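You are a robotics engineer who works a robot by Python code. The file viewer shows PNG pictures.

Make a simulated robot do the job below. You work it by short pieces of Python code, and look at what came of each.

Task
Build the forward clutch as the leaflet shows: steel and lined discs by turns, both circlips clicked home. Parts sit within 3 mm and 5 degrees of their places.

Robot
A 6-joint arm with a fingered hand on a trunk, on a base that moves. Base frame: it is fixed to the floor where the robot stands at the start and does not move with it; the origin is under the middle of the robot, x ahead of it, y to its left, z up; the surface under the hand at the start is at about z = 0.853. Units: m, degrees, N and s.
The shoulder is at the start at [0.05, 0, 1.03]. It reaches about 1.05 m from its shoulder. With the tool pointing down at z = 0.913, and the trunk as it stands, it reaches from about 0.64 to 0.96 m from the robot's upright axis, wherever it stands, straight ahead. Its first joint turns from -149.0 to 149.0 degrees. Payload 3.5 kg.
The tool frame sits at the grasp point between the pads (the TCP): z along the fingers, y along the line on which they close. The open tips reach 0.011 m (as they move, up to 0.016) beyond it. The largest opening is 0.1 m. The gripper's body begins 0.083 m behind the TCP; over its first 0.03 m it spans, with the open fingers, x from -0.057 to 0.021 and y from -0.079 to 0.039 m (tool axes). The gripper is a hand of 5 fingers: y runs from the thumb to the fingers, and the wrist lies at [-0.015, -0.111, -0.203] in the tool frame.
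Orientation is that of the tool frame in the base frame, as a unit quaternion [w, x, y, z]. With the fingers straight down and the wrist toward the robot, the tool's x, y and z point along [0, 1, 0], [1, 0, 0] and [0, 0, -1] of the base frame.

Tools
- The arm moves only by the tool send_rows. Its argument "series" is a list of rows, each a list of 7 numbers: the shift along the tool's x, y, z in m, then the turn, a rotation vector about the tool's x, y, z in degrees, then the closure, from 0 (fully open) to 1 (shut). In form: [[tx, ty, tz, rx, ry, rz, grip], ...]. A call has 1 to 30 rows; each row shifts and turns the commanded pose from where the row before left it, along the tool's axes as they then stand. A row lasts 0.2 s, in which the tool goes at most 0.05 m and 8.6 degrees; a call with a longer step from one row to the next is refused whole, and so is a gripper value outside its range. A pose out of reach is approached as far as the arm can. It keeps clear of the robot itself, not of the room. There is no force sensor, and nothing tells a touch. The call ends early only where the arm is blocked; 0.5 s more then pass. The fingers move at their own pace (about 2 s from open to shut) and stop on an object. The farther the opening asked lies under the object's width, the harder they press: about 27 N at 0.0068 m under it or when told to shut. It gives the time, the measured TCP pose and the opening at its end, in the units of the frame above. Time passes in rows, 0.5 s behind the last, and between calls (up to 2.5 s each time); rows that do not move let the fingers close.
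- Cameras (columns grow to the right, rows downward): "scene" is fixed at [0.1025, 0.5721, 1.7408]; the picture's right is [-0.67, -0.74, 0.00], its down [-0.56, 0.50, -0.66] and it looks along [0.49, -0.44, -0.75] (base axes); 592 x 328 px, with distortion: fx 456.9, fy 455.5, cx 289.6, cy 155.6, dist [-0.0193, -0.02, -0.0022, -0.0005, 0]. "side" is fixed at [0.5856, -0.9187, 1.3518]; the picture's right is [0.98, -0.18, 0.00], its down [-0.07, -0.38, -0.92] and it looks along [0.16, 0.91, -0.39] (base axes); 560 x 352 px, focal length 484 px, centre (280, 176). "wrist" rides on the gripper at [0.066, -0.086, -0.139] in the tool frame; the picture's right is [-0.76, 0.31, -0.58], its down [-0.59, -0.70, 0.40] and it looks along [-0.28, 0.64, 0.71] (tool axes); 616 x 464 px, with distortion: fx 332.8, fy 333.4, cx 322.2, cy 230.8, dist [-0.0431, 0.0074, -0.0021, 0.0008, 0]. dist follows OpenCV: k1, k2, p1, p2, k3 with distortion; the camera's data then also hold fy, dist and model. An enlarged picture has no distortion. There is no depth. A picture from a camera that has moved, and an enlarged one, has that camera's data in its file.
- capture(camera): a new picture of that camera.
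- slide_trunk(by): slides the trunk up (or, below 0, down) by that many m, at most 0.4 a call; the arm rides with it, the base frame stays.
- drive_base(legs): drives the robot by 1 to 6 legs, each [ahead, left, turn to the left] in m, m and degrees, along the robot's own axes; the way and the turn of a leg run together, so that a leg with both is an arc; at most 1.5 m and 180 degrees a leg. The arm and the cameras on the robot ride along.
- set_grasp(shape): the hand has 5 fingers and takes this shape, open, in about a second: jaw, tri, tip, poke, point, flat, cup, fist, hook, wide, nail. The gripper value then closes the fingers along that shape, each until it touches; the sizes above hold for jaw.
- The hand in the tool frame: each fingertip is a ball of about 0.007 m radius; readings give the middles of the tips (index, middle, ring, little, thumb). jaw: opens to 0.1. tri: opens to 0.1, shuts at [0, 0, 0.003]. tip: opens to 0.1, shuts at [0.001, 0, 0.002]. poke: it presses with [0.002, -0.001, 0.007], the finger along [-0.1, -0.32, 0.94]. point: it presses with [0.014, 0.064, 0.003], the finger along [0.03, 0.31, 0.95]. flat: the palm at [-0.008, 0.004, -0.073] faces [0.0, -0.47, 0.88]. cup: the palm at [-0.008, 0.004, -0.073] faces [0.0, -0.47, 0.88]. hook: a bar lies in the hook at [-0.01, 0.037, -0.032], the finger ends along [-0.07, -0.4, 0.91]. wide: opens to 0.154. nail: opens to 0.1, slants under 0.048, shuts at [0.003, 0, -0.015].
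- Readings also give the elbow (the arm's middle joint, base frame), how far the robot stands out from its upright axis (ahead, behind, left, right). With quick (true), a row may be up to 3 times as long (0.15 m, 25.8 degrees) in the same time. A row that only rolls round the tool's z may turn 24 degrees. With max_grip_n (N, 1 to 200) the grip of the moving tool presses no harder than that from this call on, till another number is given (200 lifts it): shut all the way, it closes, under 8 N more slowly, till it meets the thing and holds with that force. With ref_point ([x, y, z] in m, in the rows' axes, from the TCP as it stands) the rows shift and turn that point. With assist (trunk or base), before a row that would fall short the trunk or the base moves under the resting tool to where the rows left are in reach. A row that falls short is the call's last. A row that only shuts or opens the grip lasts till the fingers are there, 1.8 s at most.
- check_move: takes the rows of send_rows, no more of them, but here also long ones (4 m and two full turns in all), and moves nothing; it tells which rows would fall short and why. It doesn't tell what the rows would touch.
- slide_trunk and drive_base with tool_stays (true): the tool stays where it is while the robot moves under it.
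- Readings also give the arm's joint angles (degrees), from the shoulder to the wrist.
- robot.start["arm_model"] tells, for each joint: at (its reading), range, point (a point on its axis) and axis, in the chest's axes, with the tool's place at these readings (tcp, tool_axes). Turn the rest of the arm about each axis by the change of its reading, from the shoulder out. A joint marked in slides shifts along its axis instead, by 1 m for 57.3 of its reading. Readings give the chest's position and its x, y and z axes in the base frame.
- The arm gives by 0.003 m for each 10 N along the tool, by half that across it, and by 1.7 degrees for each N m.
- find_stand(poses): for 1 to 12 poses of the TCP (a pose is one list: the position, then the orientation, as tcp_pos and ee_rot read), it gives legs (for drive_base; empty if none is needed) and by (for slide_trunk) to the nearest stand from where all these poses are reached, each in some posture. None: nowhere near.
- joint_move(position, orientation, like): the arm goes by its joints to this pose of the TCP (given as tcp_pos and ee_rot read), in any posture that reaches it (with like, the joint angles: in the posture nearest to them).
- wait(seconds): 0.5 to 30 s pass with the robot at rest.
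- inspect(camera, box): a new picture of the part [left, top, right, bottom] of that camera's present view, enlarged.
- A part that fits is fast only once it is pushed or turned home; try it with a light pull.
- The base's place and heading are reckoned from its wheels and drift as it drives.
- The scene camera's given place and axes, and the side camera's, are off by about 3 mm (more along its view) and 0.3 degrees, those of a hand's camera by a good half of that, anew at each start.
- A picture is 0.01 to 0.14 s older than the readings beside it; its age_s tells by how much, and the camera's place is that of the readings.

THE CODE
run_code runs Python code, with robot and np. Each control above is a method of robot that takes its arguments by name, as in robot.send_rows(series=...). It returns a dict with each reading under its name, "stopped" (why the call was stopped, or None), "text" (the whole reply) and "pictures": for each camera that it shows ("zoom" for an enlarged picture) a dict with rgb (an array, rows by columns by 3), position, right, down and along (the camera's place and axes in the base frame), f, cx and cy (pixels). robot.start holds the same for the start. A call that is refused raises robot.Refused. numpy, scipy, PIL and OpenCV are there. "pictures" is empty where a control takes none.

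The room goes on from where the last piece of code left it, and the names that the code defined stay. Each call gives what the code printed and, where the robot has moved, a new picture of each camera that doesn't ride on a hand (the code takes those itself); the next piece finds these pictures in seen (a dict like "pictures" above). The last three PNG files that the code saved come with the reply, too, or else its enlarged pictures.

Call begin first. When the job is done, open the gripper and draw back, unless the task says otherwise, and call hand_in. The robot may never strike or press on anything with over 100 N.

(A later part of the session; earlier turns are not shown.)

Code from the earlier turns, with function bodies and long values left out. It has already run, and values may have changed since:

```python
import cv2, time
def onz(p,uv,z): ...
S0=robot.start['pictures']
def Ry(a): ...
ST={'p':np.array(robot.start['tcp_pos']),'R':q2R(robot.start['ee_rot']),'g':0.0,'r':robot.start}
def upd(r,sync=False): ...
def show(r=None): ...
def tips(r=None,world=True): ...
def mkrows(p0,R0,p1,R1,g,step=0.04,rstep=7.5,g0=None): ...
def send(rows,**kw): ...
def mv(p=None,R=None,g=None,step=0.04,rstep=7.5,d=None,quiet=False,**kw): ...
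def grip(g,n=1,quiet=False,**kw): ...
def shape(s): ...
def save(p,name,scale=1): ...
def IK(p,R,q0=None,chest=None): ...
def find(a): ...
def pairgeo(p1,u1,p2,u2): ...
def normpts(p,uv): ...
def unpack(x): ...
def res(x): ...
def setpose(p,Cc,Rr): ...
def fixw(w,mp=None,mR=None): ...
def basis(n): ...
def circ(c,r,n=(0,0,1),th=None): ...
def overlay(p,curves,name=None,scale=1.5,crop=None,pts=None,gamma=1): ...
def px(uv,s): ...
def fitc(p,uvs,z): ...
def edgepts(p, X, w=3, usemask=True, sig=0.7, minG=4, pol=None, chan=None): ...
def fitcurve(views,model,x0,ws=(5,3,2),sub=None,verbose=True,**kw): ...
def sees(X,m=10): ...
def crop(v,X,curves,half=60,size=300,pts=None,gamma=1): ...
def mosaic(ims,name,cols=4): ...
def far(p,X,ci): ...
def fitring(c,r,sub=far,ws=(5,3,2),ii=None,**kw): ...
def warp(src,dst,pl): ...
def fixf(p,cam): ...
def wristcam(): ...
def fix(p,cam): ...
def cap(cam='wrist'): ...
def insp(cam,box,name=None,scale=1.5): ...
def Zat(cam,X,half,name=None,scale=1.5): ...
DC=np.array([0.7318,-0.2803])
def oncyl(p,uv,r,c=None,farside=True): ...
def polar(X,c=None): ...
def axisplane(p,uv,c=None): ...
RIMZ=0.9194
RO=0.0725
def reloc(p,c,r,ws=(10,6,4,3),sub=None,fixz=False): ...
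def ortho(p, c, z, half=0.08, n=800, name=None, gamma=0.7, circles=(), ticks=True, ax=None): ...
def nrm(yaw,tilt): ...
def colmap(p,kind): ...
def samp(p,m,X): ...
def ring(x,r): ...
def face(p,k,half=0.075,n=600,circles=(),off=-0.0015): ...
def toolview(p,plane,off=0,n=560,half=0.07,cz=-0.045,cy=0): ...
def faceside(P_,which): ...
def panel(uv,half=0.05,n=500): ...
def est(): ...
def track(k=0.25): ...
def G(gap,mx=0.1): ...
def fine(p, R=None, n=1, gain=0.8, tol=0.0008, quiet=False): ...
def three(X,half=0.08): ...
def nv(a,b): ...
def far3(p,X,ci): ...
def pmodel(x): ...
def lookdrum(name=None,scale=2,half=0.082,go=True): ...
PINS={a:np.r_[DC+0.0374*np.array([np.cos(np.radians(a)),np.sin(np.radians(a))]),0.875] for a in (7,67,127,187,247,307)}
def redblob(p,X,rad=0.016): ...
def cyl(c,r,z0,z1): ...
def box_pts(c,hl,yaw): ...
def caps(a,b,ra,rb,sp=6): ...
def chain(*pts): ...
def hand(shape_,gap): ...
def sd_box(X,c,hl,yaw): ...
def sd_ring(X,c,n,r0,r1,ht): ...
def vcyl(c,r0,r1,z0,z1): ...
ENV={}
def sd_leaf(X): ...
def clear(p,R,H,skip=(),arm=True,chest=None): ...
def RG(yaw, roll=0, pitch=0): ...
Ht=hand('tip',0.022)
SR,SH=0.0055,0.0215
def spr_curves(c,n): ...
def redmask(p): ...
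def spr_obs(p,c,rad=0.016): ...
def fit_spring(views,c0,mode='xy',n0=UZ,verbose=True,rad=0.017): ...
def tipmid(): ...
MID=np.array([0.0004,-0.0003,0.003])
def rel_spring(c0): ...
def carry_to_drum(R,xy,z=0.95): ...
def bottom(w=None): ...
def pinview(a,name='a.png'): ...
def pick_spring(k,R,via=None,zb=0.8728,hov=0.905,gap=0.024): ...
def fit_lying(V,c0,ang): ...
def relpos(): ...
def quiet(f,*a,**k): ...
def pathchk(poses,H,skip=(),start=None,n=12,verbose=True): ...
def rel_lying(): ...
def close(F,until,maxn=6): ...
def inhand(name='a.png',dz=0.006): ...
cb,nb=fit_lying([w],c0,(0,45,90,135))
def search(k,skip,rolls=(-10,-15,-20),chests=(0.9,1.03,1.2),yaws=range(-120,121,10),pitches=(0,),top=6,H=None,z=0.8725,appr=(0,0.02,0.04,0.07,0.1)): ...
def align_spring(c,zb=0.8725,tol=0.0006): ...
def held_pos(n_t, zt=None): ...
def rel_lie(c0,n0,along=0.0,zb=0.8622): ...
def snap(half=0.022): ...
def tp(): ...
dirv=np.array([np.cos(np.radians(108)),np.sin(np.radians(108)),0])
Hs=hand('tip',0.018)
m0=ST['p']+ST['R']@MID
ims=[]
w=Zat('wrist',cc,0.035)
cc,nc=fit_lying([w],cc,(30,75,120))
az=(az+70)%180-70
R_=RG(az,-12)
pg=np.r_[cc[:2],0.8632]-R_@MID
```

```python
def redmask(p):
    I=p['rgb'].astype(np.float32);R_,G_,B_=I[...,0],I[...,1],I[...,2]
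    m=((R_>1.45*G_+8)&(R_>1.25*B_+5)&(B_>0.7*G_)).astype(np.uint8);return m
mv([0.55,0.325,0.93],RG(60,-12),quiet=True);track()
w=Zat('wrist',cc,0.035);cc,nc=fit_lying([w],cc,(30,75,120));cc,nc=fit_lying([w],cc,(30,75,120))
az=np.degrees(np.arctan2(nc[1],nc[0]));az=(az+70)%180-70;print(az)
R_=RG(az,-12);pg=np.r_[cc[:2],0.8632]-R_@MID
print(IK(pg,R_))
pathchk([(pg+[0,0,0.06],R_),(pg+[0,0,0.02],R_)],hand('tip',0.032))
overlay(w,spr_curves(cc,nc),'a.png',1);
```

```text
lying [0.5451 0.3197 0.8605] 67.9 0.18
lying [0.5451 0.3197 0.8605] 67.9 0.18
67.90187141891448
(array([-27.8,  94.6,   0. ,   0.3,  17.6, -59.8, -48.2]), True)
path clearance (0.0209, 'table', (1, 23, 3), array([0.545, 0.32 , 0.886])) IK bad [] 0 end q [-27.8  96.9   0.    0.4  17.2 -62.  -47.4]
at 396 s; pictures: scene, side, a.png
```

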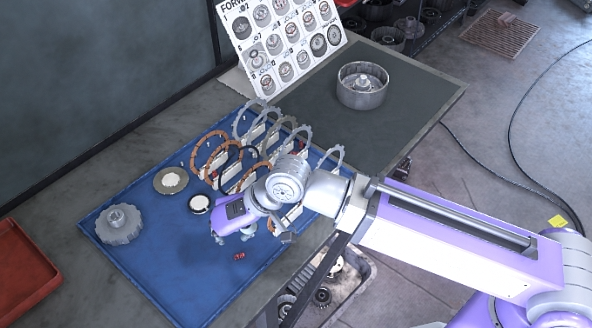

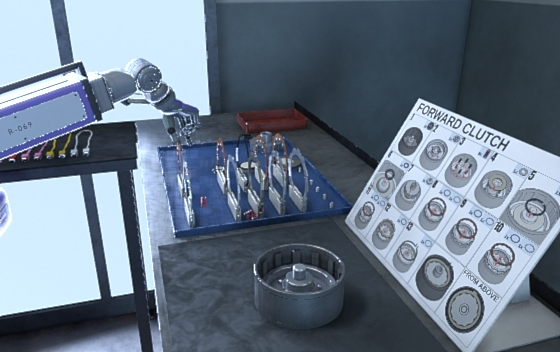

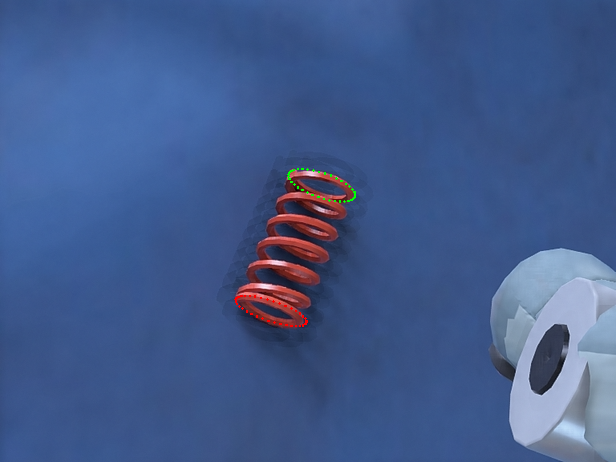

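```python
R_=RG(az,0);pg=np.r_[cc[:2],0.8638]-R_@MID;print(IK(pg,R_),clear(pg,R_,hand('tip',0.032),skip=('table',)))
mv(pg+[0,0,0.02],R_,step=0.015,quiet=True);track()
e,w,cc,nc=rel_lie(cc,nc,zb=0.8638);mv(d=e+[0,0,0.007],step=0.006,quiet=True)
e,w,cc,nc=rel_lie(cc,nc,zb=0.8638);mv(d=e*[0.8,0.8,1],step=0.003)
e,w,cc,nc=rel_lie(cc,nc,zb=0.8638);ims=[w['rgb']]
for i in range(3): grip(1,n=3,max_grip_n=4,quiet=True);tp()
ims.append(snap(0.03))
mv(d=[0,0,0.008],step=0.004);tp();ims.append(snap(0.03))
for i in range(4): upd(robot.wait(seconds=3));tp()
ims.append(snap(0.03));mosaic(ims,'a.png',2)
```

```text
(array([-24.1,  94.5,   0. ,   2. ,  26.7, -68.3, -47.9]), True) (0.0142, 'L1', (-15, -64, -142))
goal-pinch mm [ -0.   -1.2 -20.4] axis 64.6
goal-pinch mm [-0.3 -0.2 -6.8] axis 66.6
t 398.4 tcp [0.5462 0.3198 0.8671] err mm [0.6 0.8 0.7] rot err [ 0.   0.2 -0.1] gap 0.0286 J [-24.2, 94.4, 0.0, 1.9, 26.8, -68.2, -47.9] stopped None
goal-pinch mm [1.3 0.5 0.3] axis 67.1
400.2 gap 0.0165 idx [ 0.9 14.4  3.6] thumb [  0.5 -16.9   2.8] mid [ -8.  -15.1 -42.6]
400.8 gap 0.0161 idx [ 0.9 14.4  3.6] thumb [  0.5 -16.9   2.8] mid [ -8.8 -15.5 -43.6]
401.5 gap 0.0161 idx [ 0.9 14.4  3.6] thumb [  0.5 -16.9   2.8] mid [ -8.8 -15.5 -43.6]
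t 402.2 tcp [0.5472 0.3191 0.8756] err mm [1.6 0.1 1.2] rot err [-0.   0.1 -0.1] gap 0.016 J [-24.0, 95.4, 0.0, 2.0, 26.7, -69.1, -47.6] stopped None
402.2 gap 0.016 idx [ 0.9 14.4  3.6] thumb [  0.5 -16.9   2.8] mid [ -8.8 -15.5 -43.6]
405.2 gap 0.016 idx [ 0.9 14.4  3.6] thumb [  0.5 -16.9   2.8] mid [ -8.8 -15.5 -43.6]
408.2 gap 0.0167 idx [ 0.9 14.4  3.6] thumb [  0.5 -16.9   2.8] mid [ -8.8 -15.5 -43.6]
411.2 gap 0.0176 idx [-0.5 16.5  2.7] thumb [ -0.1 -15.8   3.3] mid [ -8.8 -15.5 -43.6]
414.2 gap 0.018 idx [ 1.2 16.3  2.8] thumb [ -0.1 -15.8   3.3] mid [ -8.8 -15.5 -43.6]
at 414 s; pictures: scene, side, a.png
```

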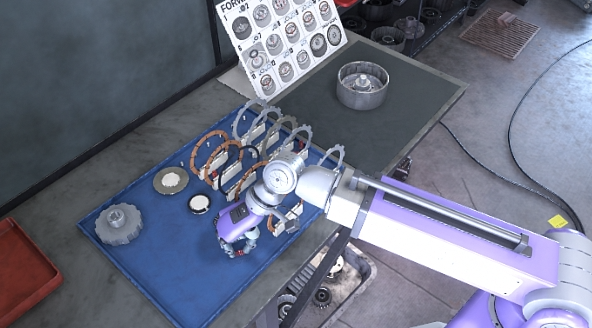

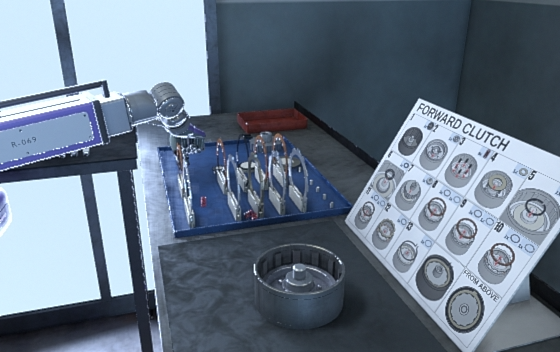

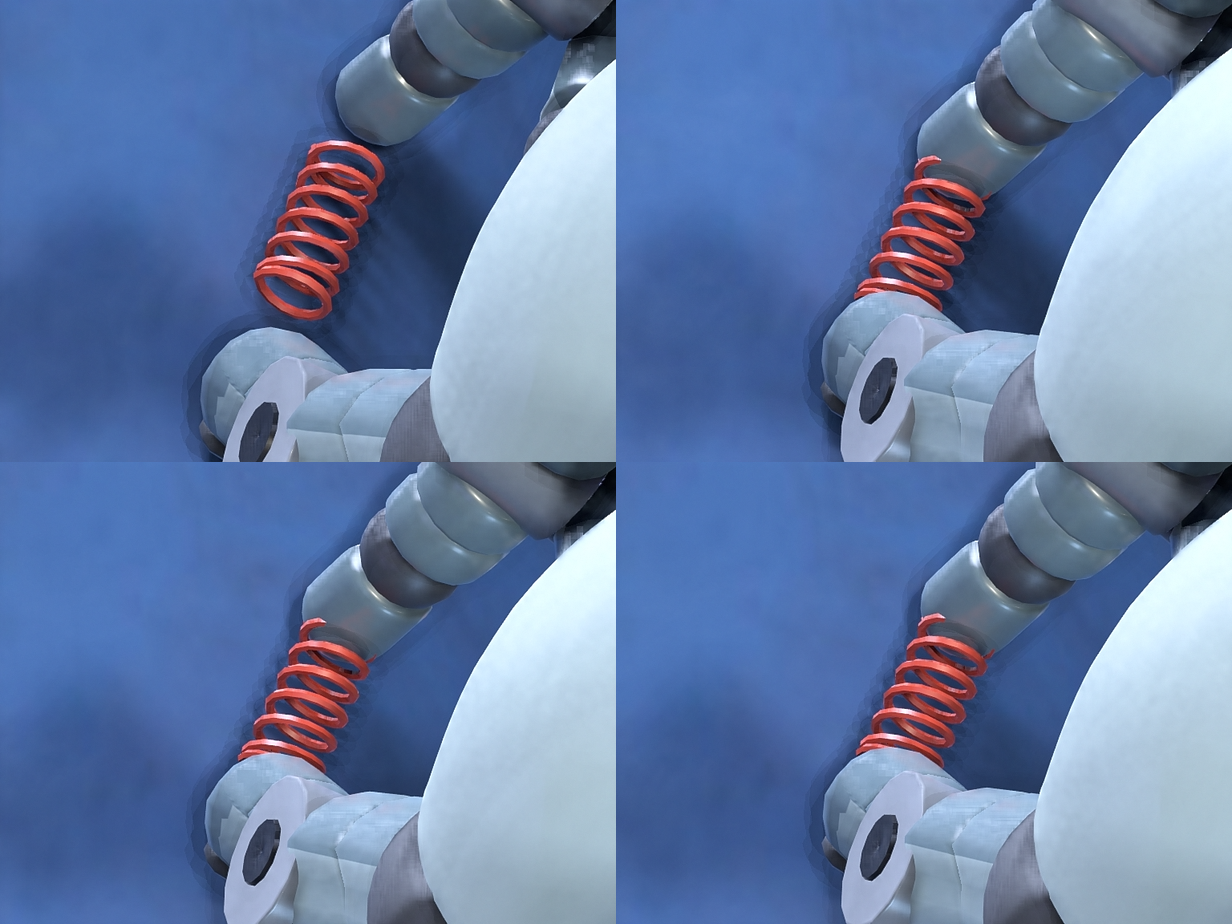

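```python
out=[]
for x in (0.60,0.62,0.64):
    for y in (-0.24,-0.3,-0.36,-0.40):
        for yaw in (-50,-35,-20,-5):
            cs=[];oks=[];j4=[]
            for roll,z in ((-55,0.862),(-10,0.87),(35,0.871)):
                R=RG(yaw,roll);p=np.array([x,y,z])-R@MID;cs.append(clear(p,R,Ht,skip=('table',))[:2]);q,ok=IK(p,R);oks.append(ok);j4.append(q[3])
            if all(oks): out.append((min(cs),x,y,yaw,min(j4)))
out.sort(reverse=True)
for o in out[:10]: print(o)
```

```text
((0.0239, 'wall'), 0.6, -0.4, -5, np.float64(1.8))
((0.0143, 'wall'), 0.6, -0.4, -20, np.float64(3.8))
((0.0139, 'wall'), 0.6, -0.36, -5, np.float64(0.8))
((0.0119, 'wall'), 0.6, -0.4, -35, np.float64(5.3))
((0.0073, 'S1'), 0.6, -0.24, -20, np.float64(0.7))
((0.0063, 'wall'), 0.62, -0.4, -5, np.float64(2.8))
((0.006, 'wall'), 0.62, -0.24, -20, np.float64(1.7))
((0.0037, 'wall'), 0.6, -0.3, -20, np.float64(2.0))
((0.0019, 'wall'), 0.62, -0.24, -5, np.float64(0.0))
((-0.001, 'wall'), 0.62, -0.4, -20, np.float64(4.8))
at 414 s; pictures: none, as the robot has not moved
```

```python
STG=np.array([0.612,-0.405]);He=hand('tip',0.02)
R_=RG(-98,0)
way=[(np.r_[0.56,0.34,1.04],ST['R']),([0.62,0.2,1.05],RG(30,0)),([0.68,-0.1,1.04],RG(-20,0)),(np.r_[STG,0.98],R_),(np.r_[STG,0.88],R_)]
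pathchk(way,He)
for p,R in way: mv(p,R,quiet=True,step=0.04)
track();show();tp()
def matz(): return 0.8545
w=est();mv(d=[0,0,0.8665-w['tcp'][2]],step=0.003)
grip(G(0.032),n=3,max_grip_n=200)
mv(d=[0,0,0.03],step=0.006)
w=Zat('wrist',np.r_[STG,0.86],0.035);save(w,'a.png')
cc,nc=fit_lying([w],np.r_[STG,0.8605],(80,));w_a=w
```

```text
path clearance (0.0147, 'table', (0, -17, 3), array([ 0.612, -0.405,  0.88 ])) IK bad [] 0 end q [ 27.6  94.8   0.    9.  -34.9 -82.3  71.3]
t 424.5 tcp [ 0.6155 -0.4044  0.8801] err mm [2.6 0.5 0.1] rot err [-0.1 -0.1  0.1] gap 0.0201 J [27.4, 94.7, 0.0, 9.0, -35.0, -82.2, 71.6] stopped None
424.5 gap 0.0201 idx [ 1.2 16.3  2.8] thumb [  1.4 -16.2   2.6] mid [ -8.8 -15.5 -43.6]
t 425.9 tcp [ 0.6131 -0.4046  0.8667] err mm [0.2 0.3 0.1] rot err [-0.1 -0.1  0.1] gap 0.0201 J [27.4, 93.5, 0.0, 8.9, -35.1, -81.1, 72.3] stopped None
gap 0.0347 tips [0.0, 0.0237, 0.004] [-0.0092, -0.0121, -0.0336] [-0.0004, -0.0241, 0.0034]
t 429.2 tcp [ 0.6126 -0.4031  0.8931] err mm [-0.3  1.8 -3.5] rot err [-0.1 -0.1  0.1] gap 0.0347 J [27.3, 96.1, 0.0, 9.0, -34.9, -83.3, 70.8] stopped None
lying [ 0.6123 -0.4046  0.8605] 81.2 0.18
at 429 s; pictures: scene, side, a.png
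```

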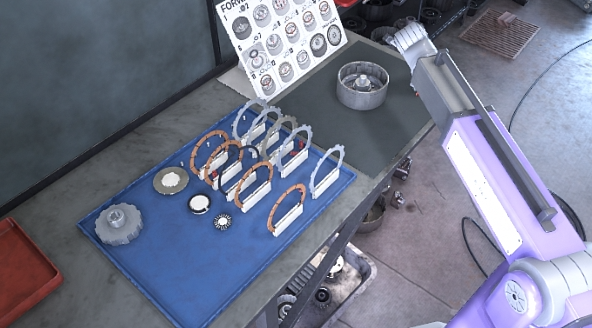

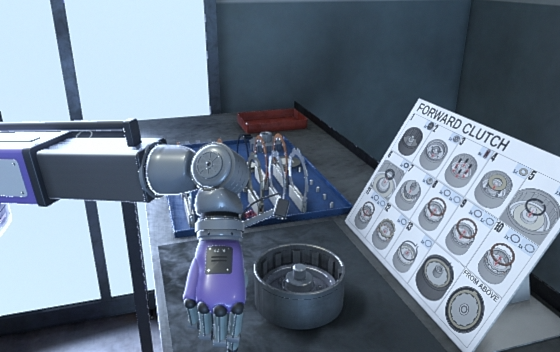

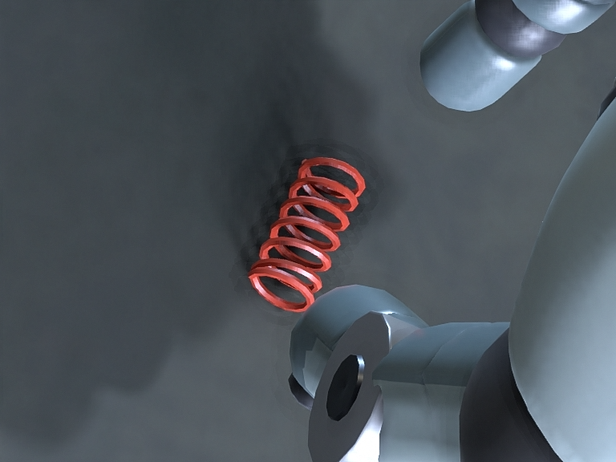

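```python
def path(poses,step=0.04,rstep=8.3,**kw):
    rows=[];p0,R0=ST['p'],ST['R']
    for ps in poses:
        p1,R1,g=ps[:3];p1=np.array(p1,float)
        rows+=mkrows(p0,R0,p1,R1,g,ps[3] if len(ps)>3 else step,rstep);p0,R0=p1,R1
    return send(rows,**kw)
grip(G(0.022),n=2)
yawb=np.degrees(np.arctan2(nc[1],nc[0]))-90
R_=RG(yawb,-55);gp=cc+nc*0.004;gp[2]=0.862;pg=gp-R_@MID
way=[(np.r_[STG,0.95],RG(-50,0)),(pg+[0,0,0.07],R_),(pg+[0,0,0.018],R_)]
pathchk(way,Ht)
for p,R in way: mv(p,R,quiet=True,step=0.03)
track();w=Zat('wrist',cc,0.03)
c,n=fit_spring([w,w_a],cc,'xyz',nc,rad=0.02)
overlay(w,spr_curves(c,nc),'a.png',1);
```

```text
gap 0.0269 tips [-0.0003, 0.0178, 0.0037] [-0.0082, -0.0126, -0.0313] [-0.0003, -0.0183, 0.0029]
path clearance (0.0099, 'wall', (10, 28, -84), array([ 0.614, -0.399,  0.882])) IK bad [] 0 end q [ 25.3  87.9   0.    2.8 -46.8 -38.9 -12.1]
spring [ 0.6121 -0.4048  0.8605] axis [0.1535 0.9881 0.    ] views 2 mad mm 0.14
at 436 s; pictures: scene, side, a.png
```

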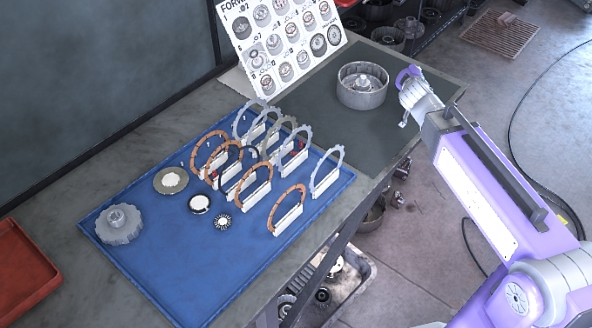

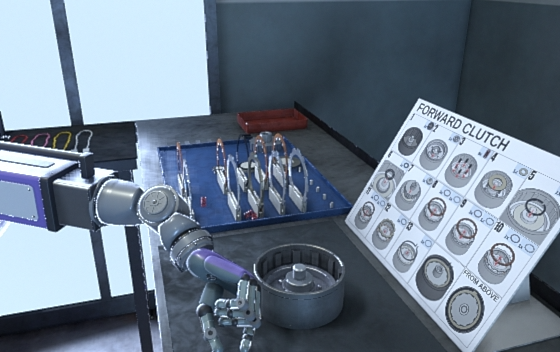

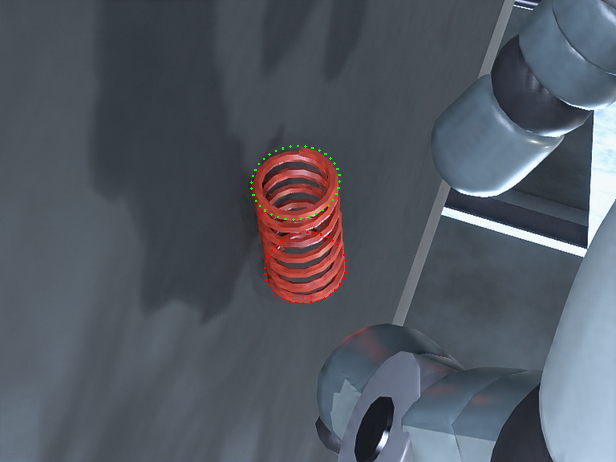

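```python
def erect(c,n,yawb,along=0.004,F=4,zb=0.8616):
    global cb,nb,gp
    cb,nb=c,n;gp=c+n*along;gp[2]=zb
    m,w,x=quiet(rel_lying)
    mv(d=gp+[0,0,0.005]-m,step=0.005,quiet=True);m,w,x=quiet(rel_lying)
    mv(d=(gp-m)*[0.7,0.7,1],step=0.003,quiet=True);m,w,x=rel_lying()
    if np.linalg.norm((gp-m)[:2])>0.0015 or m[2]-zb>0.0007:
        mv(d=(gp-m)*0.8,quiet=True);m,w,x=rel_lying()
    for i in range(4):
        grip(1,n=2,max_grip_n=F,quiet=True);tp();T=tips(world=False)
        if T[0,1]-T[4,1]<0.0245: break
    i0=snap(0.03)
    m0=ST['p']+ST['R']@MID;R0=ST['R'];hb=0.855+SH/2+along+0.0008-zb
    poses=[(m0+[0,0,0.004]-R0@MID,R0,1)]
    for k in range(1,12):
        Rk=R0@Ry(90*k/11);poses.append((m0+[0,0,min(0.004+0.003*k,hb+0.003)]-Rk@MID,Rk,1))
    poses+=[(m0+[0,0,hb]-Rk@MID,Rk,1)]
    path(poses);tp();i1=snap(0.03)
    grip(G(0.024),n=2,max_grip_n=200,quiet=True);tp()
    i2=snap(0.03)
    mv(d=[0,0,0.02],step=0.005)
    mosaic([i0,i1,i2,Zat('wrist',np.r_[gp[:2],0.865],0.04)['rgb']],'a.png',2)
erect(c,nc,yawb)
```

```text
shift [-1.2338  0.9865  1.1129] pinch-goal mm [ 1.5  0.6 -0.2]
shift [-2.1346  2.9109  0.3065] pinch-goal mm [ 0.7 -1.8 -0.3]
440.6 gap 0.0162 idx [ 1.  13.5  3. ] thumb [ 0.9 -7.   2.4] mid [ -9.3 -13.3 -36.6]
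443.7 gap 0.0038 idx [ 0.9 13.4  3.5] thumb [ 0.6 -6.7  4.1] mid [ -8.6 -10.6 -33.3]
444.9 gap 0.0222 idx [-0.1 18.6  3.9] thumb [  1.5 -20.1   2.9] mid [ -9.  -11.1 -33.8]
t 446.2 tcp [ 0.6099 -0.4012  0.8925] err mm [-1.   1.5 -2.6] rot err [ 0.   0.  -0.1] gap 0.0222 J [49.9, 91.8, 0.0, 10.8, 48.4, -82.5, -31.6] stopped None
at 446 s; pictures: scene, side, a.png
```

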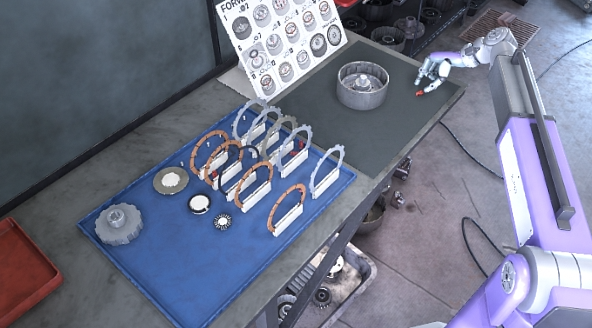

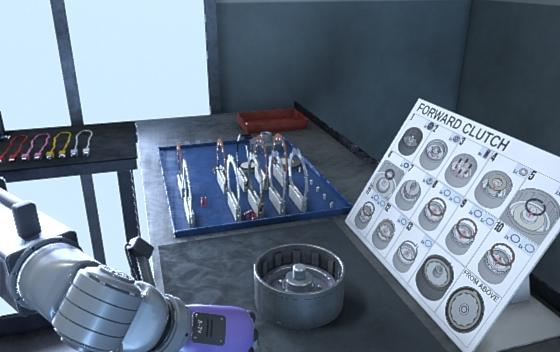

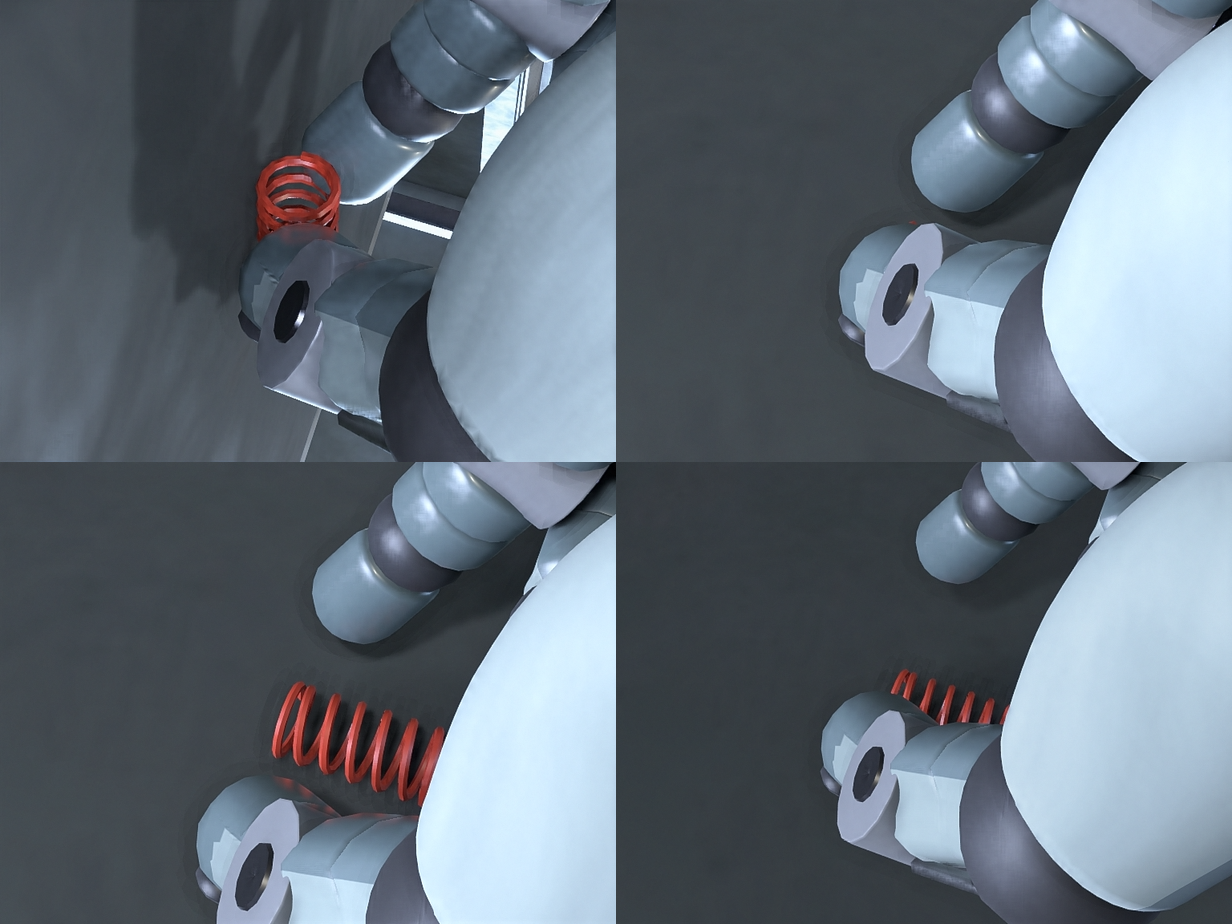

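```python
mv(np.r_[STG,0.90],RG(yawb,-10),quiet=True)
def find_lying(c0,half=0.05):
    w=Zat('wrist',c0,half);m=redmask(w);n_,lab,st,ce=cv2.connectedComponentsWithStats(cv2.dilate(m,np.ones((9,9),np.uint8)))
    k=1+st[1:,4].argmax();c0=onz(w,ce[k],0.8605)
    w=Zat('wrist',c0,0.035);c,n=fit_lying([w],c0,(0,45,90,135));return c,n,w
mv(d=[-0.0,-0.02,0],quiet=True)
c,n,w=find_lying(np.r_[STG,0.86])
if n[1]<0:n=-n
yawb=np.degrees(np.arctan2(n[1],n[0]))-90
def erect(c,n,yawb,along=0.004,F=4,zb=0.860):
    global cb,nb,gp
    cb,nb=c,n;gp=c+n*along;gp[2]=zb
    R_=RG(yawb,-55);pg=gp-R_@MID
    grip(G(0.020),n=1,quiet=True)
    mv(pg+[0,0,0.03],R_,quiet=True);mv(pg+[0,0,0.015],R_,quiet=True,step=0.008);track()
    m,w,x=quiet(rel_lying)
    mv(d=gp+[0,0,0.005]-m,step=0.005,quiet=True);m,w,x=rel_lying()
    mv(d=(gp-m)*[0.7,0.7,1],step=0.003,quiet=True);m,w,x=rel_lying();ia=snap(0.03)
    for i in range(4):
        grip(1,n=1,max_grip_n=F,quiet=True);tp();T=tips(world=False)
        if T[0,1]-T[4,1]<0.0255: break
    i0=snap(0.03)
    m0=ST['p']+ST['R']@MID;R0=ST['R'];hb=0.855+SH/2+along+0.001-zb
    rows=mkrows(ST['p'],R0,ST['p']+[0,0,0.008],R0,1);p0=ST['p']+[0,0,0.008];Rp=R0
    for k in range(1,7):
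        Rk=R0@Ry(90*k/6);pk=m0+[0,0,min(0.008+0.006*k,hb+0.003)]-Rk@MID
        rows+=mkrows(p0,Rp,pk,Rk,1,0.1,25);p0,Rp=pk,Rk
    rows+=[[0,0,0,0,0,0,1]]+mkrows(p0,Rp,p0-[0,0,0.003],Rp,1)
    send(rows,quick=True);tp();i1=snap(0.03)
    grip(G(0.024),n=2,max_grip_n=200,quiet=True);tp()
    mv(d=[0,0,0.02],step=0.005)
    mosaic([ia,i0,i1,Zat('wrist',np.r_[gp[:2],0.865],0.04)['rgb']],'a.png',2)
print(clear(c+n*0.004,RG(yawb,-55),Ht,skip=('table',)))
if abs(yawb+8)<20: erect(c,n,yawb)
```

```text
lying [ 0.6123 -0.4051  0.8605] 79.5 0.1
(-0.0015, 'spb', (0, -18, 3))
shift [-0.6079  3.3693  0.7635] pinch-goal mm [ 1.2 -1.9  4.8]
shift [-1.6861  3.304   0.6982] pinch-goal mm [ 0.2 -1.3  0.9]
455.5 gap 0.0088 idx [ 1.3 14.   3.3] thumb [-0.5 -6.8  3.5] mid [ -9.2 -12.5 -34.6]
457.6 gap 0.0155 idx [ 1.3 14.   3.3] thumb [ 0.3 -5.2  1.6] mid [ -8.2 -13.9 -41. ]
459.4 gap 0.0245 idx [-0.2 21.2  3.3] thumb [  0.3 -19.5   2.8] mid [ -7.3 -11.6 -32.6]
t 460.6 tcp [ 0.6127 -0.4009  0.8952] err mm [1.  1.1 0. ] rot err [0.2 0.1 0.1] gap 0.0235 J [49.8, 92.0, 0.0, 10.6, 48.2, -81.5, -30.2] stopped None
at 461 s; pictures: scene, side, a.png
```

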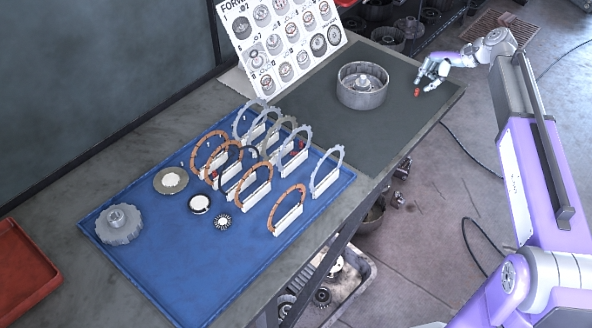

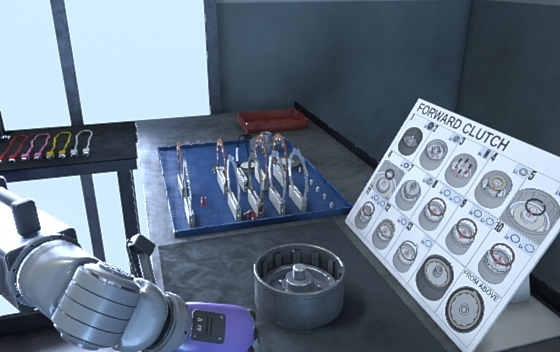

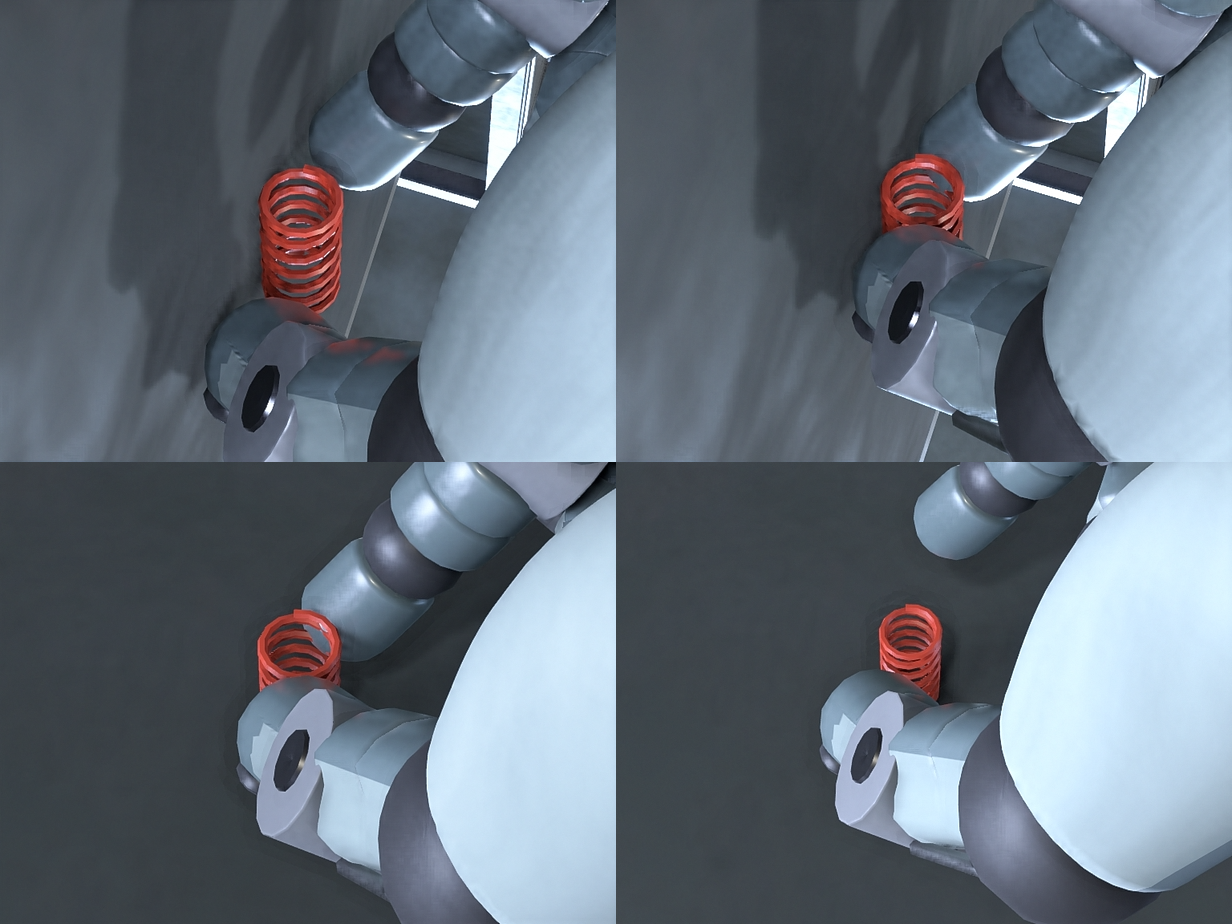

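```python
SPB=np.array([0.6852,0.0283,0.8605]);ENV['spb']=lambda X:np.linalg.norm(X-SPB,axis=1)-0.012
H3=hand('tri',0.016);MID3=np.array([0,0.002,0.003])
for a in (7,187):
    X_=PINS[a]
    others={f'p{b}':vcyl(Y,0,0.0056,0.86,0.8885) for b,Y in PINS.items() if b!=a};ENV.update(others)
    for zb in (0.885,0.887,0.889):
      for roll in (-20,-10,-5,0):
        out=[]
        for yaw in range(-130,-29,5):
            R=RG(yaw,roll);p=np.r_[X_[:2],zb]-R@MID3
            c=clear(p,R,H3,arm=False);out.append((c[0],yaw,c[1],c[2]))
        out.sort(reverse=True);print(a,zb,roll,[(round(o[0]*1000,1),*o[1:]) for o in out[:3]])
    for k in others: ENV.pop(k)
```

```text
7 0.885 -20 [(-4.7, -80, 'wall', (10, 21, -35)), (-4.9, -85, 'wall', (0, -33, -36)), (-5.6, -75, 'wall', (10, 21, -35))]
7 0.885 -10 [(-2.1, -85, 'pisring', (9, 15, 3)), (-2.7, -90, 'collar', (-9, 15, 4)), (-2.9, -80, 'pisring', (9, 15, 3))]
7 0.885 -5 [(-2.6, -80, 'pisring', (8, 15, 3)), (-2.6, -85, 'collar', (-9, 15, 4)), (-3.2, -75, 'pisring', (8, 15, 3))]
7 0.885 0 [(-2.2, -80, 'pisring', (9, 15, 3)), (-2.7, -75, 'pisring', (9, 15, 3)), (-3.1, -85, 'collar', (-9, 15, 4))]
7 0.887 -20 [(-4.0, -85, 'wall', (0, -33, -36)), (-4.7, -80, 'wall', (10, 21, -35)), (-5.2, -90, 'wall', (0, -33, -36))]
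7 0.887 -10 [(-0.9, -90, 'collar', (-9, 15, 4)), (-1.1, -85, 'pisring', (9, 15, 3)), (-1.7, -80, 'pisring', (9, 15, 3))]
7 0.887 -5 [(-1.0, -85, 'collar', (-9, 15, 4)), (-1.2, -80, 'pisring', (8, 15, 3)), (-1.6, -90, 'collar', (-9, 15, 4))]
7 0.887 0 [(-0.8, -80, 'collar', (-9, 15, 4)), (-1.1, -75, 'pisring', (9, 15, 3)), (-1.4, -70, 'pisring', (8, 15, 3))]
7 0.889 -20 [(-3.4, -85, 'wall', (10, 21, -35)), (-3.6, -90, 'wall', (0, -33, -36)), (-4.3, -80, 'wall', (10, 21, -35))]
7 0.889 -10 [(0.4, -85, 'pisring', (9, 15, 3)), (0.0, -90, 'post', (-9, 15, 4)), (-0.1, -80, 'pisring', (9, 15, 3))]
7 0.889 -5 [(0.7, -85, 'collar', (-9, 15, 4)), (0.5, -80, 'pisring', (8, 15, 3)), (0.1, -75, 'pisring', (8, 15, 3))]
7 0.889 0 [(0.8, -75, 'pisring', (9, 15, 3)), (0.8, -80, 'collar', (-9, 15, 4)), (0.5, -70, 'pisring', (8, 15, 3))]
187 0.885 -20 [(-1.0, -90, 'pisring', (-9, 15, 4)), (-1.3, -95, 'pisring', (-9, 15, 4)), (-1.5, -100, 'pisring', (-9, 15, 4))]
187 0.885 -10 [(-2.0, -85, 'pisring', (-9, 15, 4)), (-2.5, -90, 'pisring', (-9, 15, 4)), (-2.8, -95, 'pisring', (-9, 15, 4))]
187 0.885 -5 [(-2.6, -85, 'pisring', (-9, 15, 4)), (-2.7, -80, 'collar', (8, 15, 3)), (-3.1, -90, 'pisring', (-9, 15, 4))]
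187 0.885 0 [(-3.2, -75, 'wall', (-31, 24, -37)), (-3.2, -80, 'wall', (-31, 24, -37)), (-3.2, -85, 'wall', (-31, 24, -37))]
187 0.887 -20 [(0.6, -95, 'pisring', (-9, 15, 4)), (0.5, -100, 'pisring', (-9, 15, 4)), (-0.1, -90, 'collar', (9, 15, 3))]
187 0.887 -10 [(-0.7, -90, 'pisring', (-9, 15, 4)), (-0.8, -85, 'collar', (9, 15, 3)), (-0.9, -95, 'pisring', (-9, 15, 4))]
187 0.887 -5 [(-1.0, -85, 'pisring', (-9, 15, 4)), (-1.3, -80, 'collar', (8, 15, 3)), (-1.4, -90, 'pisring', (-9, 15, 4))]
187 0.887 0 [(-1.2, -80, 'wall', (-31, 24, -37)), (-1.3, -75, 'collar', (9, 15, 3)), (-1.7, -70, 'collar', (8, 15, 3))]
187 0.889 -20 [(2.4, -100, 'wall', (-10, 39, -33)), (2.0, -95, 'collar', (9, 15, 3)), (0.8, -90, 'collar', (9, 15, 3))]
187 0.889 -10 [(1.2, -90, 'pisring', (-9, 15, 4)), (0.8, -95, 'wall', (-10, 39, -33)), (0.6, -85, 'collar', (9, 15, 3))]
187 0.889 -5 [(0.7, -85, 'pisring', (-9, 15, 4)), (0.4, -80, 'collar', (8, 15, 3)), (0.3, -90, 'wall', (-10, 39, -33))]
187 0.889 0 [(0.5, -80, 'pisring', (-9, 15, 4)), (0.3, -75, 'post', (9, 15, 3)), (-0.6, -85, 'wall', (-10, 39, -33))]
at 461 s; pictures: none, as the robot has not moved
```

```python
mv(d=[0,0,0.03],quiet=True);mv(np.r_[STG,0.93],RG(-25,-5),quiet=True)
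shape('tri');grip(G(0.026),n=4);track()
c0=onz(S0['scene'],(417,93),0.866);print(c0)
MID_tip=MID.copy();MID=np.array([0,0.0017,0.003])
mv(np.r_[c0[:2],0.905],quiet=True)
c,ok=align_spring(np.r_[c0[:2],0.866],zb=0.8725,tol=0.001)
ims=[snap(0.03)]
if ok:
    for i in range(3): grip(1,n=2,max_grip_n=4,quiet=True);tp()
    ims.append(snap(0.03))
    mv(d=[0,0,0.003],quiet=True);tp();ims.append(snap(0.03))
    for i in range(4): upd(robot.wait(seconds=3));tp()
    ims.append(snap(0.03))
mosaic(ims,'a.png',2)
```

```text
gap 0.0258 tips [0.0088, 0.0196, 0.0041] [-0.0087, 0.0198, 0.0027] [-0.0002, -0.0212, 0.0031]
[ 0.6143 -0.3937  0.866 ]
err tool mm [0.1 1.1] z 0.8735
470.5 gap 0.003 idx [ 8.6 11.6  2.9] thumb [ 0.  -8.3  3.1] mid [-9.   5.2  3.1]
471.1 gap 0.0063 idx [ 9.4 11.   2.9] thumb [-0.3 -8.   1.7] mid [-9.2  5.9  2.9]
471.6 gap 0.0063 idx [ 9.4 11.   2.9] thumb [-0.3 -8.   1.7] mid [-9.2  5.9  2.9]
472.2 gap 0.0063 idx [ 9.4 11.   2.9] thumb [-0.3 -8.   1.7] mid [-9.2  5.9  2.9]
475.2 gap 0.0046 idx [ 9.4 11.   2.9] thumb [ 1.2 -7.8  2.3] mid [-9.2  5.9  3.2]
478.2 gap 0.0046 idx [ 9.4 11.   2.9] thumb [ 1.2 -7.8  2.3] mid [-9.2  5.9  3.2]
481.2 gap 0.0046 idx [ 9.4 11.   2.9] thumb [-0.3 -8.3  3.6] mid [-9.2  5.9  3.2]
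484.2 gap 0.004 idx [ 9.4 11.   2.9] thumb [ 1.1 -8.2  3.1] mid [-9.2  5.9  3.2]
at 484 s; pictures: scene, side, a.png
```

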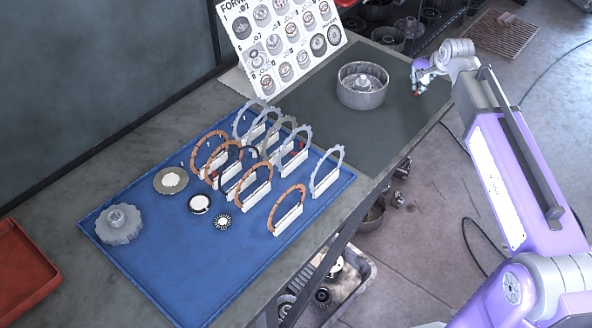

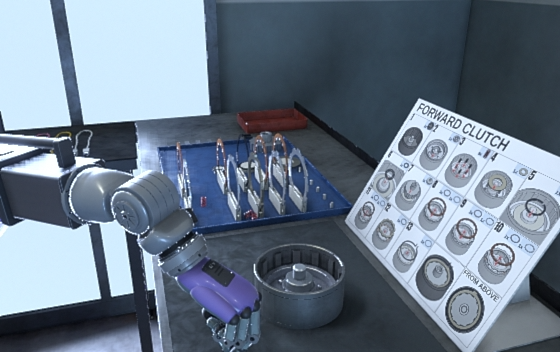

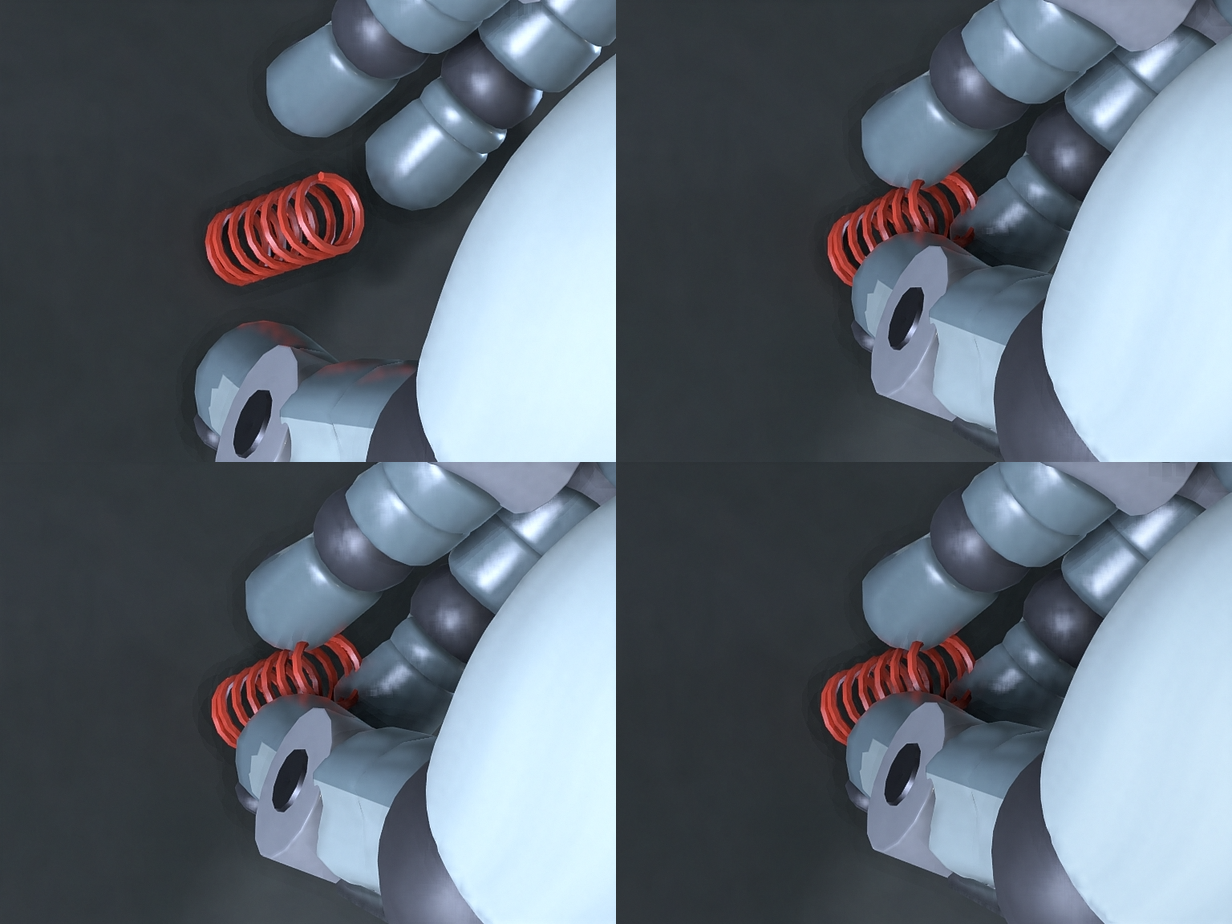

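```python
def hand_now(shape_='tri',T=None):
    T=(tips(world=False) if T is None else T)*1000;S=[]
    base=hand('tri',0.012)*1000
    for x0_,x1_,y0 in ((-49,-34,18),(-32,-24,25),(-11,-12,30),(10,2,28)):
        S.append(caps((x0_,y0,-84),(x1_,-30,-110),10.5,14,9));S.append(caps((x1_,-30,-110),((x1_-15)/2,-52,-120),14,18,9))
    e=-T[4,1]-13;S.append(chain((*T[4],7.3),(0,-24-0.95*e,-17,8.8),(0,-37-0.45*e,-48,11.5),(3,-30,-80,15),(3,-28,-92,15)))
    S.append(np.array([[-15,-64,-142,36],[-15,-85,-168,34],[-15,-111,-203,46],[66,-88,-146,18]]));S.append(caps((15,-70,-135),(55,-85,-142),8,8))
    S.append(chain((*T[2],7),(-27,0,-39,7.5),(-31,24,-37,8.8),(-32,25,-80,8.5)));S.append(chain((*T[3],6.5),(-48,14,-47,8.5),(-49,18,-80,8)))
    e=T[0,1]-13;S.append(chain((*T[0],7.3),(T[0,0]+1,15+0.85*e,-11,7),(10,20+0.7*e,-35,8.8),(10,28,-80,9)))
    e=T[1,1]-13;S.append(chain((*T[1],7.3),(-9,21+0.9*e,-9,7),(-10,38+0.7*e,-33,9),(-11,30,-80,9)))
    return np.vstack(S)/1000
for a in PINS: 
    an=np.radians(a+0.3);PINS[a]=np.r_[DC+[-0.0003,0.0003]+0.0373*np.array([np.cos(an),np.sin(an)]),0.8746]
DONE=[67]
def best_pin_pose(a,ct,nt,depth=0.004,top=5,maxtilt=6):
    H=hand_now();others={f'p{b}':vcyl(PINS[b],0,0.0056,0.86,0.8885) for b in DONE};ENV.update(others);out=[]
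    roll0=np.degrees(np.arctan2(nt[0],-nt[2]));pit0=np.degrees(np.arcsin(nt[1]))
    for yaw in range(-130,75,5):
        for dr in (-maxtilt,-maxtilt/2,0,maxtilt/2,maxtilt):
            R=RG(yaw,roll0+dr,pit0*0.5);p=PINS[a]-[0,0,depth]-R@(ct-nt*SH/2)
            c=clear(p,R,H,arm=False);out.append((c[0]-0.0002*abs(dr),yaw,round(roll0+dr,1),round(np.degrees(np.arccos((R@nt)[2])),1),c,R))
    out.sort(key=lambda o:-o[0])
    for o in out[:top]: print(o[1:5])
    for k in others: ENV.pop(k)
    return out[0][5]
mv(d=[0,0,0.085],step=0.02,quiet=True)
mv(np.r_[PINS[247][:2],0.955],RG(-25,-5),quiet=True);track();show()
ct,nt=inhand()
R_=best_pin_pose(247,ct,nt)
```

```text
t 487.0 tcp [ 0.7188 -0.3131  0.9536] err mm [ 1.3  1.  -1. ] rot err [-0.1  0.1  0. ] gap 0.004 J [24.7, 101.6, 0.0, 9.1, -4.8, -64.5, -0.8] stopped None
spring [ 0.7215 -0.3137  0.9423] axis [0.0038 0.0149 0.9999] views 3 mad mm 0.25
in tool [0.001  0.003  0.0111] [-0.0747 -0.0036 -0.9972] gap 0.004
(-40, np.float64(-4.3), np.float64(0.1), (0.0015, 'wall', (-10, 33, -33)))
(-35, np.float64(-4.3), np.float64(0.1), (0.0012, 'collar', (9, 11, 3)))
(-45, np.float64(-7.3), np.float64(3.0), (0.0015, 'collar', (9, 11, 3)))
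(-30, np.float64(-1.3), np.float64(3.0), (0.0015, 'collar', (9, 11, 3)))
(-30, np.float64(-4.3), np.float64(0.1), (0.0007, 'collar', (9, 11, 3)))
at 487 s; pictures: scene, side, a.png
```

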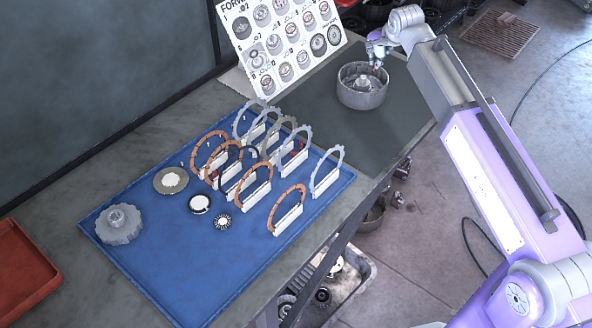

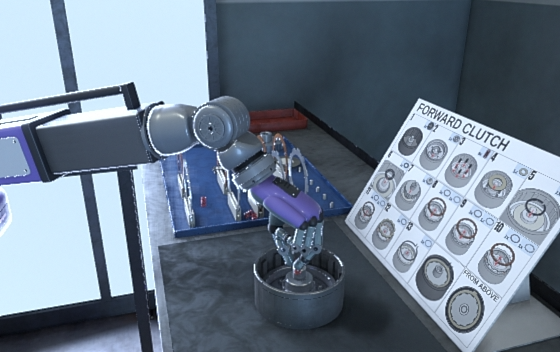

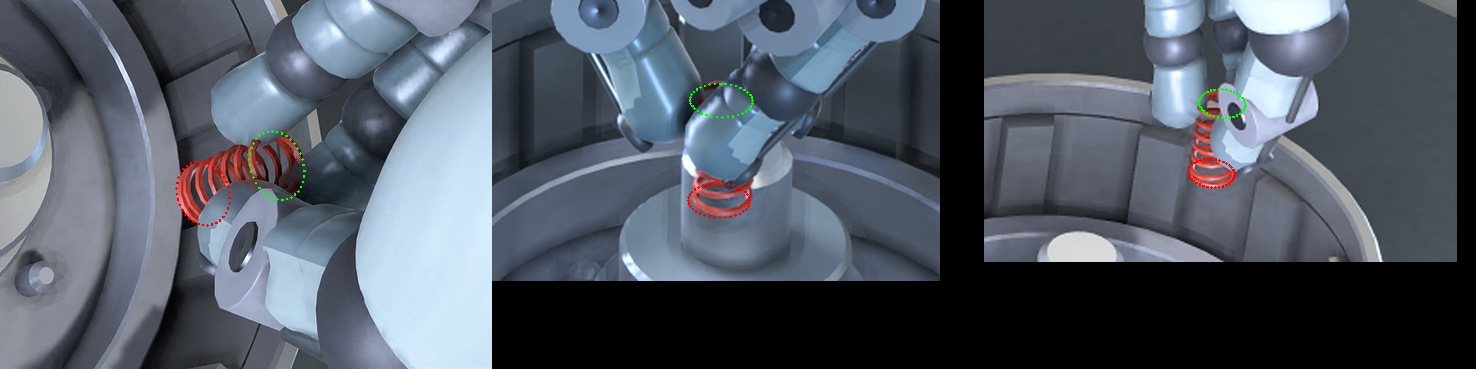

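```python
def hover_pin(a,R,hs=(0.03,0.012)):
    mv(PINS[a]+[0,0,0.06]-R@(ct-nt*SH/2),R,quiet=True);track();ims=[]
    for h_ in hs:
        w=est();b=bottom(w);mv(d=PINS[a]+[0,0,h_]-b,step=0.008,quiet=True)
        w=Zat('wrist',PINS[a]+[0,0,0.012],0.045);b=bottom(w);print('bottom-pin mm',np.round((b-PINS[a])*1000,1))
        cs=[np.vstack([circ(P_,0.0017,th=np.linspace(0,6.28,8)) for P_ in PINS.values()]),spr_curves(w['tcp']+w['Rt']@ct,w['Rt']@nt)[0],circ([*DC,0.920],0.0085,th=np.linspace(0,6.28,24)),circ([*DC,RIMZ],RO)]
        ims.append(overlay(w,cs,None,1.2,gamma=0.75))
    mosaic(ims,'a.png',2);return w,b
R_=RG(-37,-4.3)
w,b=hover_pin(247,R_)
```

```text
bottom-pin mm [ 1.2 -1.2 31.4]
bottom-pin mm [-0.6 -0.2 11.4]
at 490 s; pictures: scene, side, a.png
```

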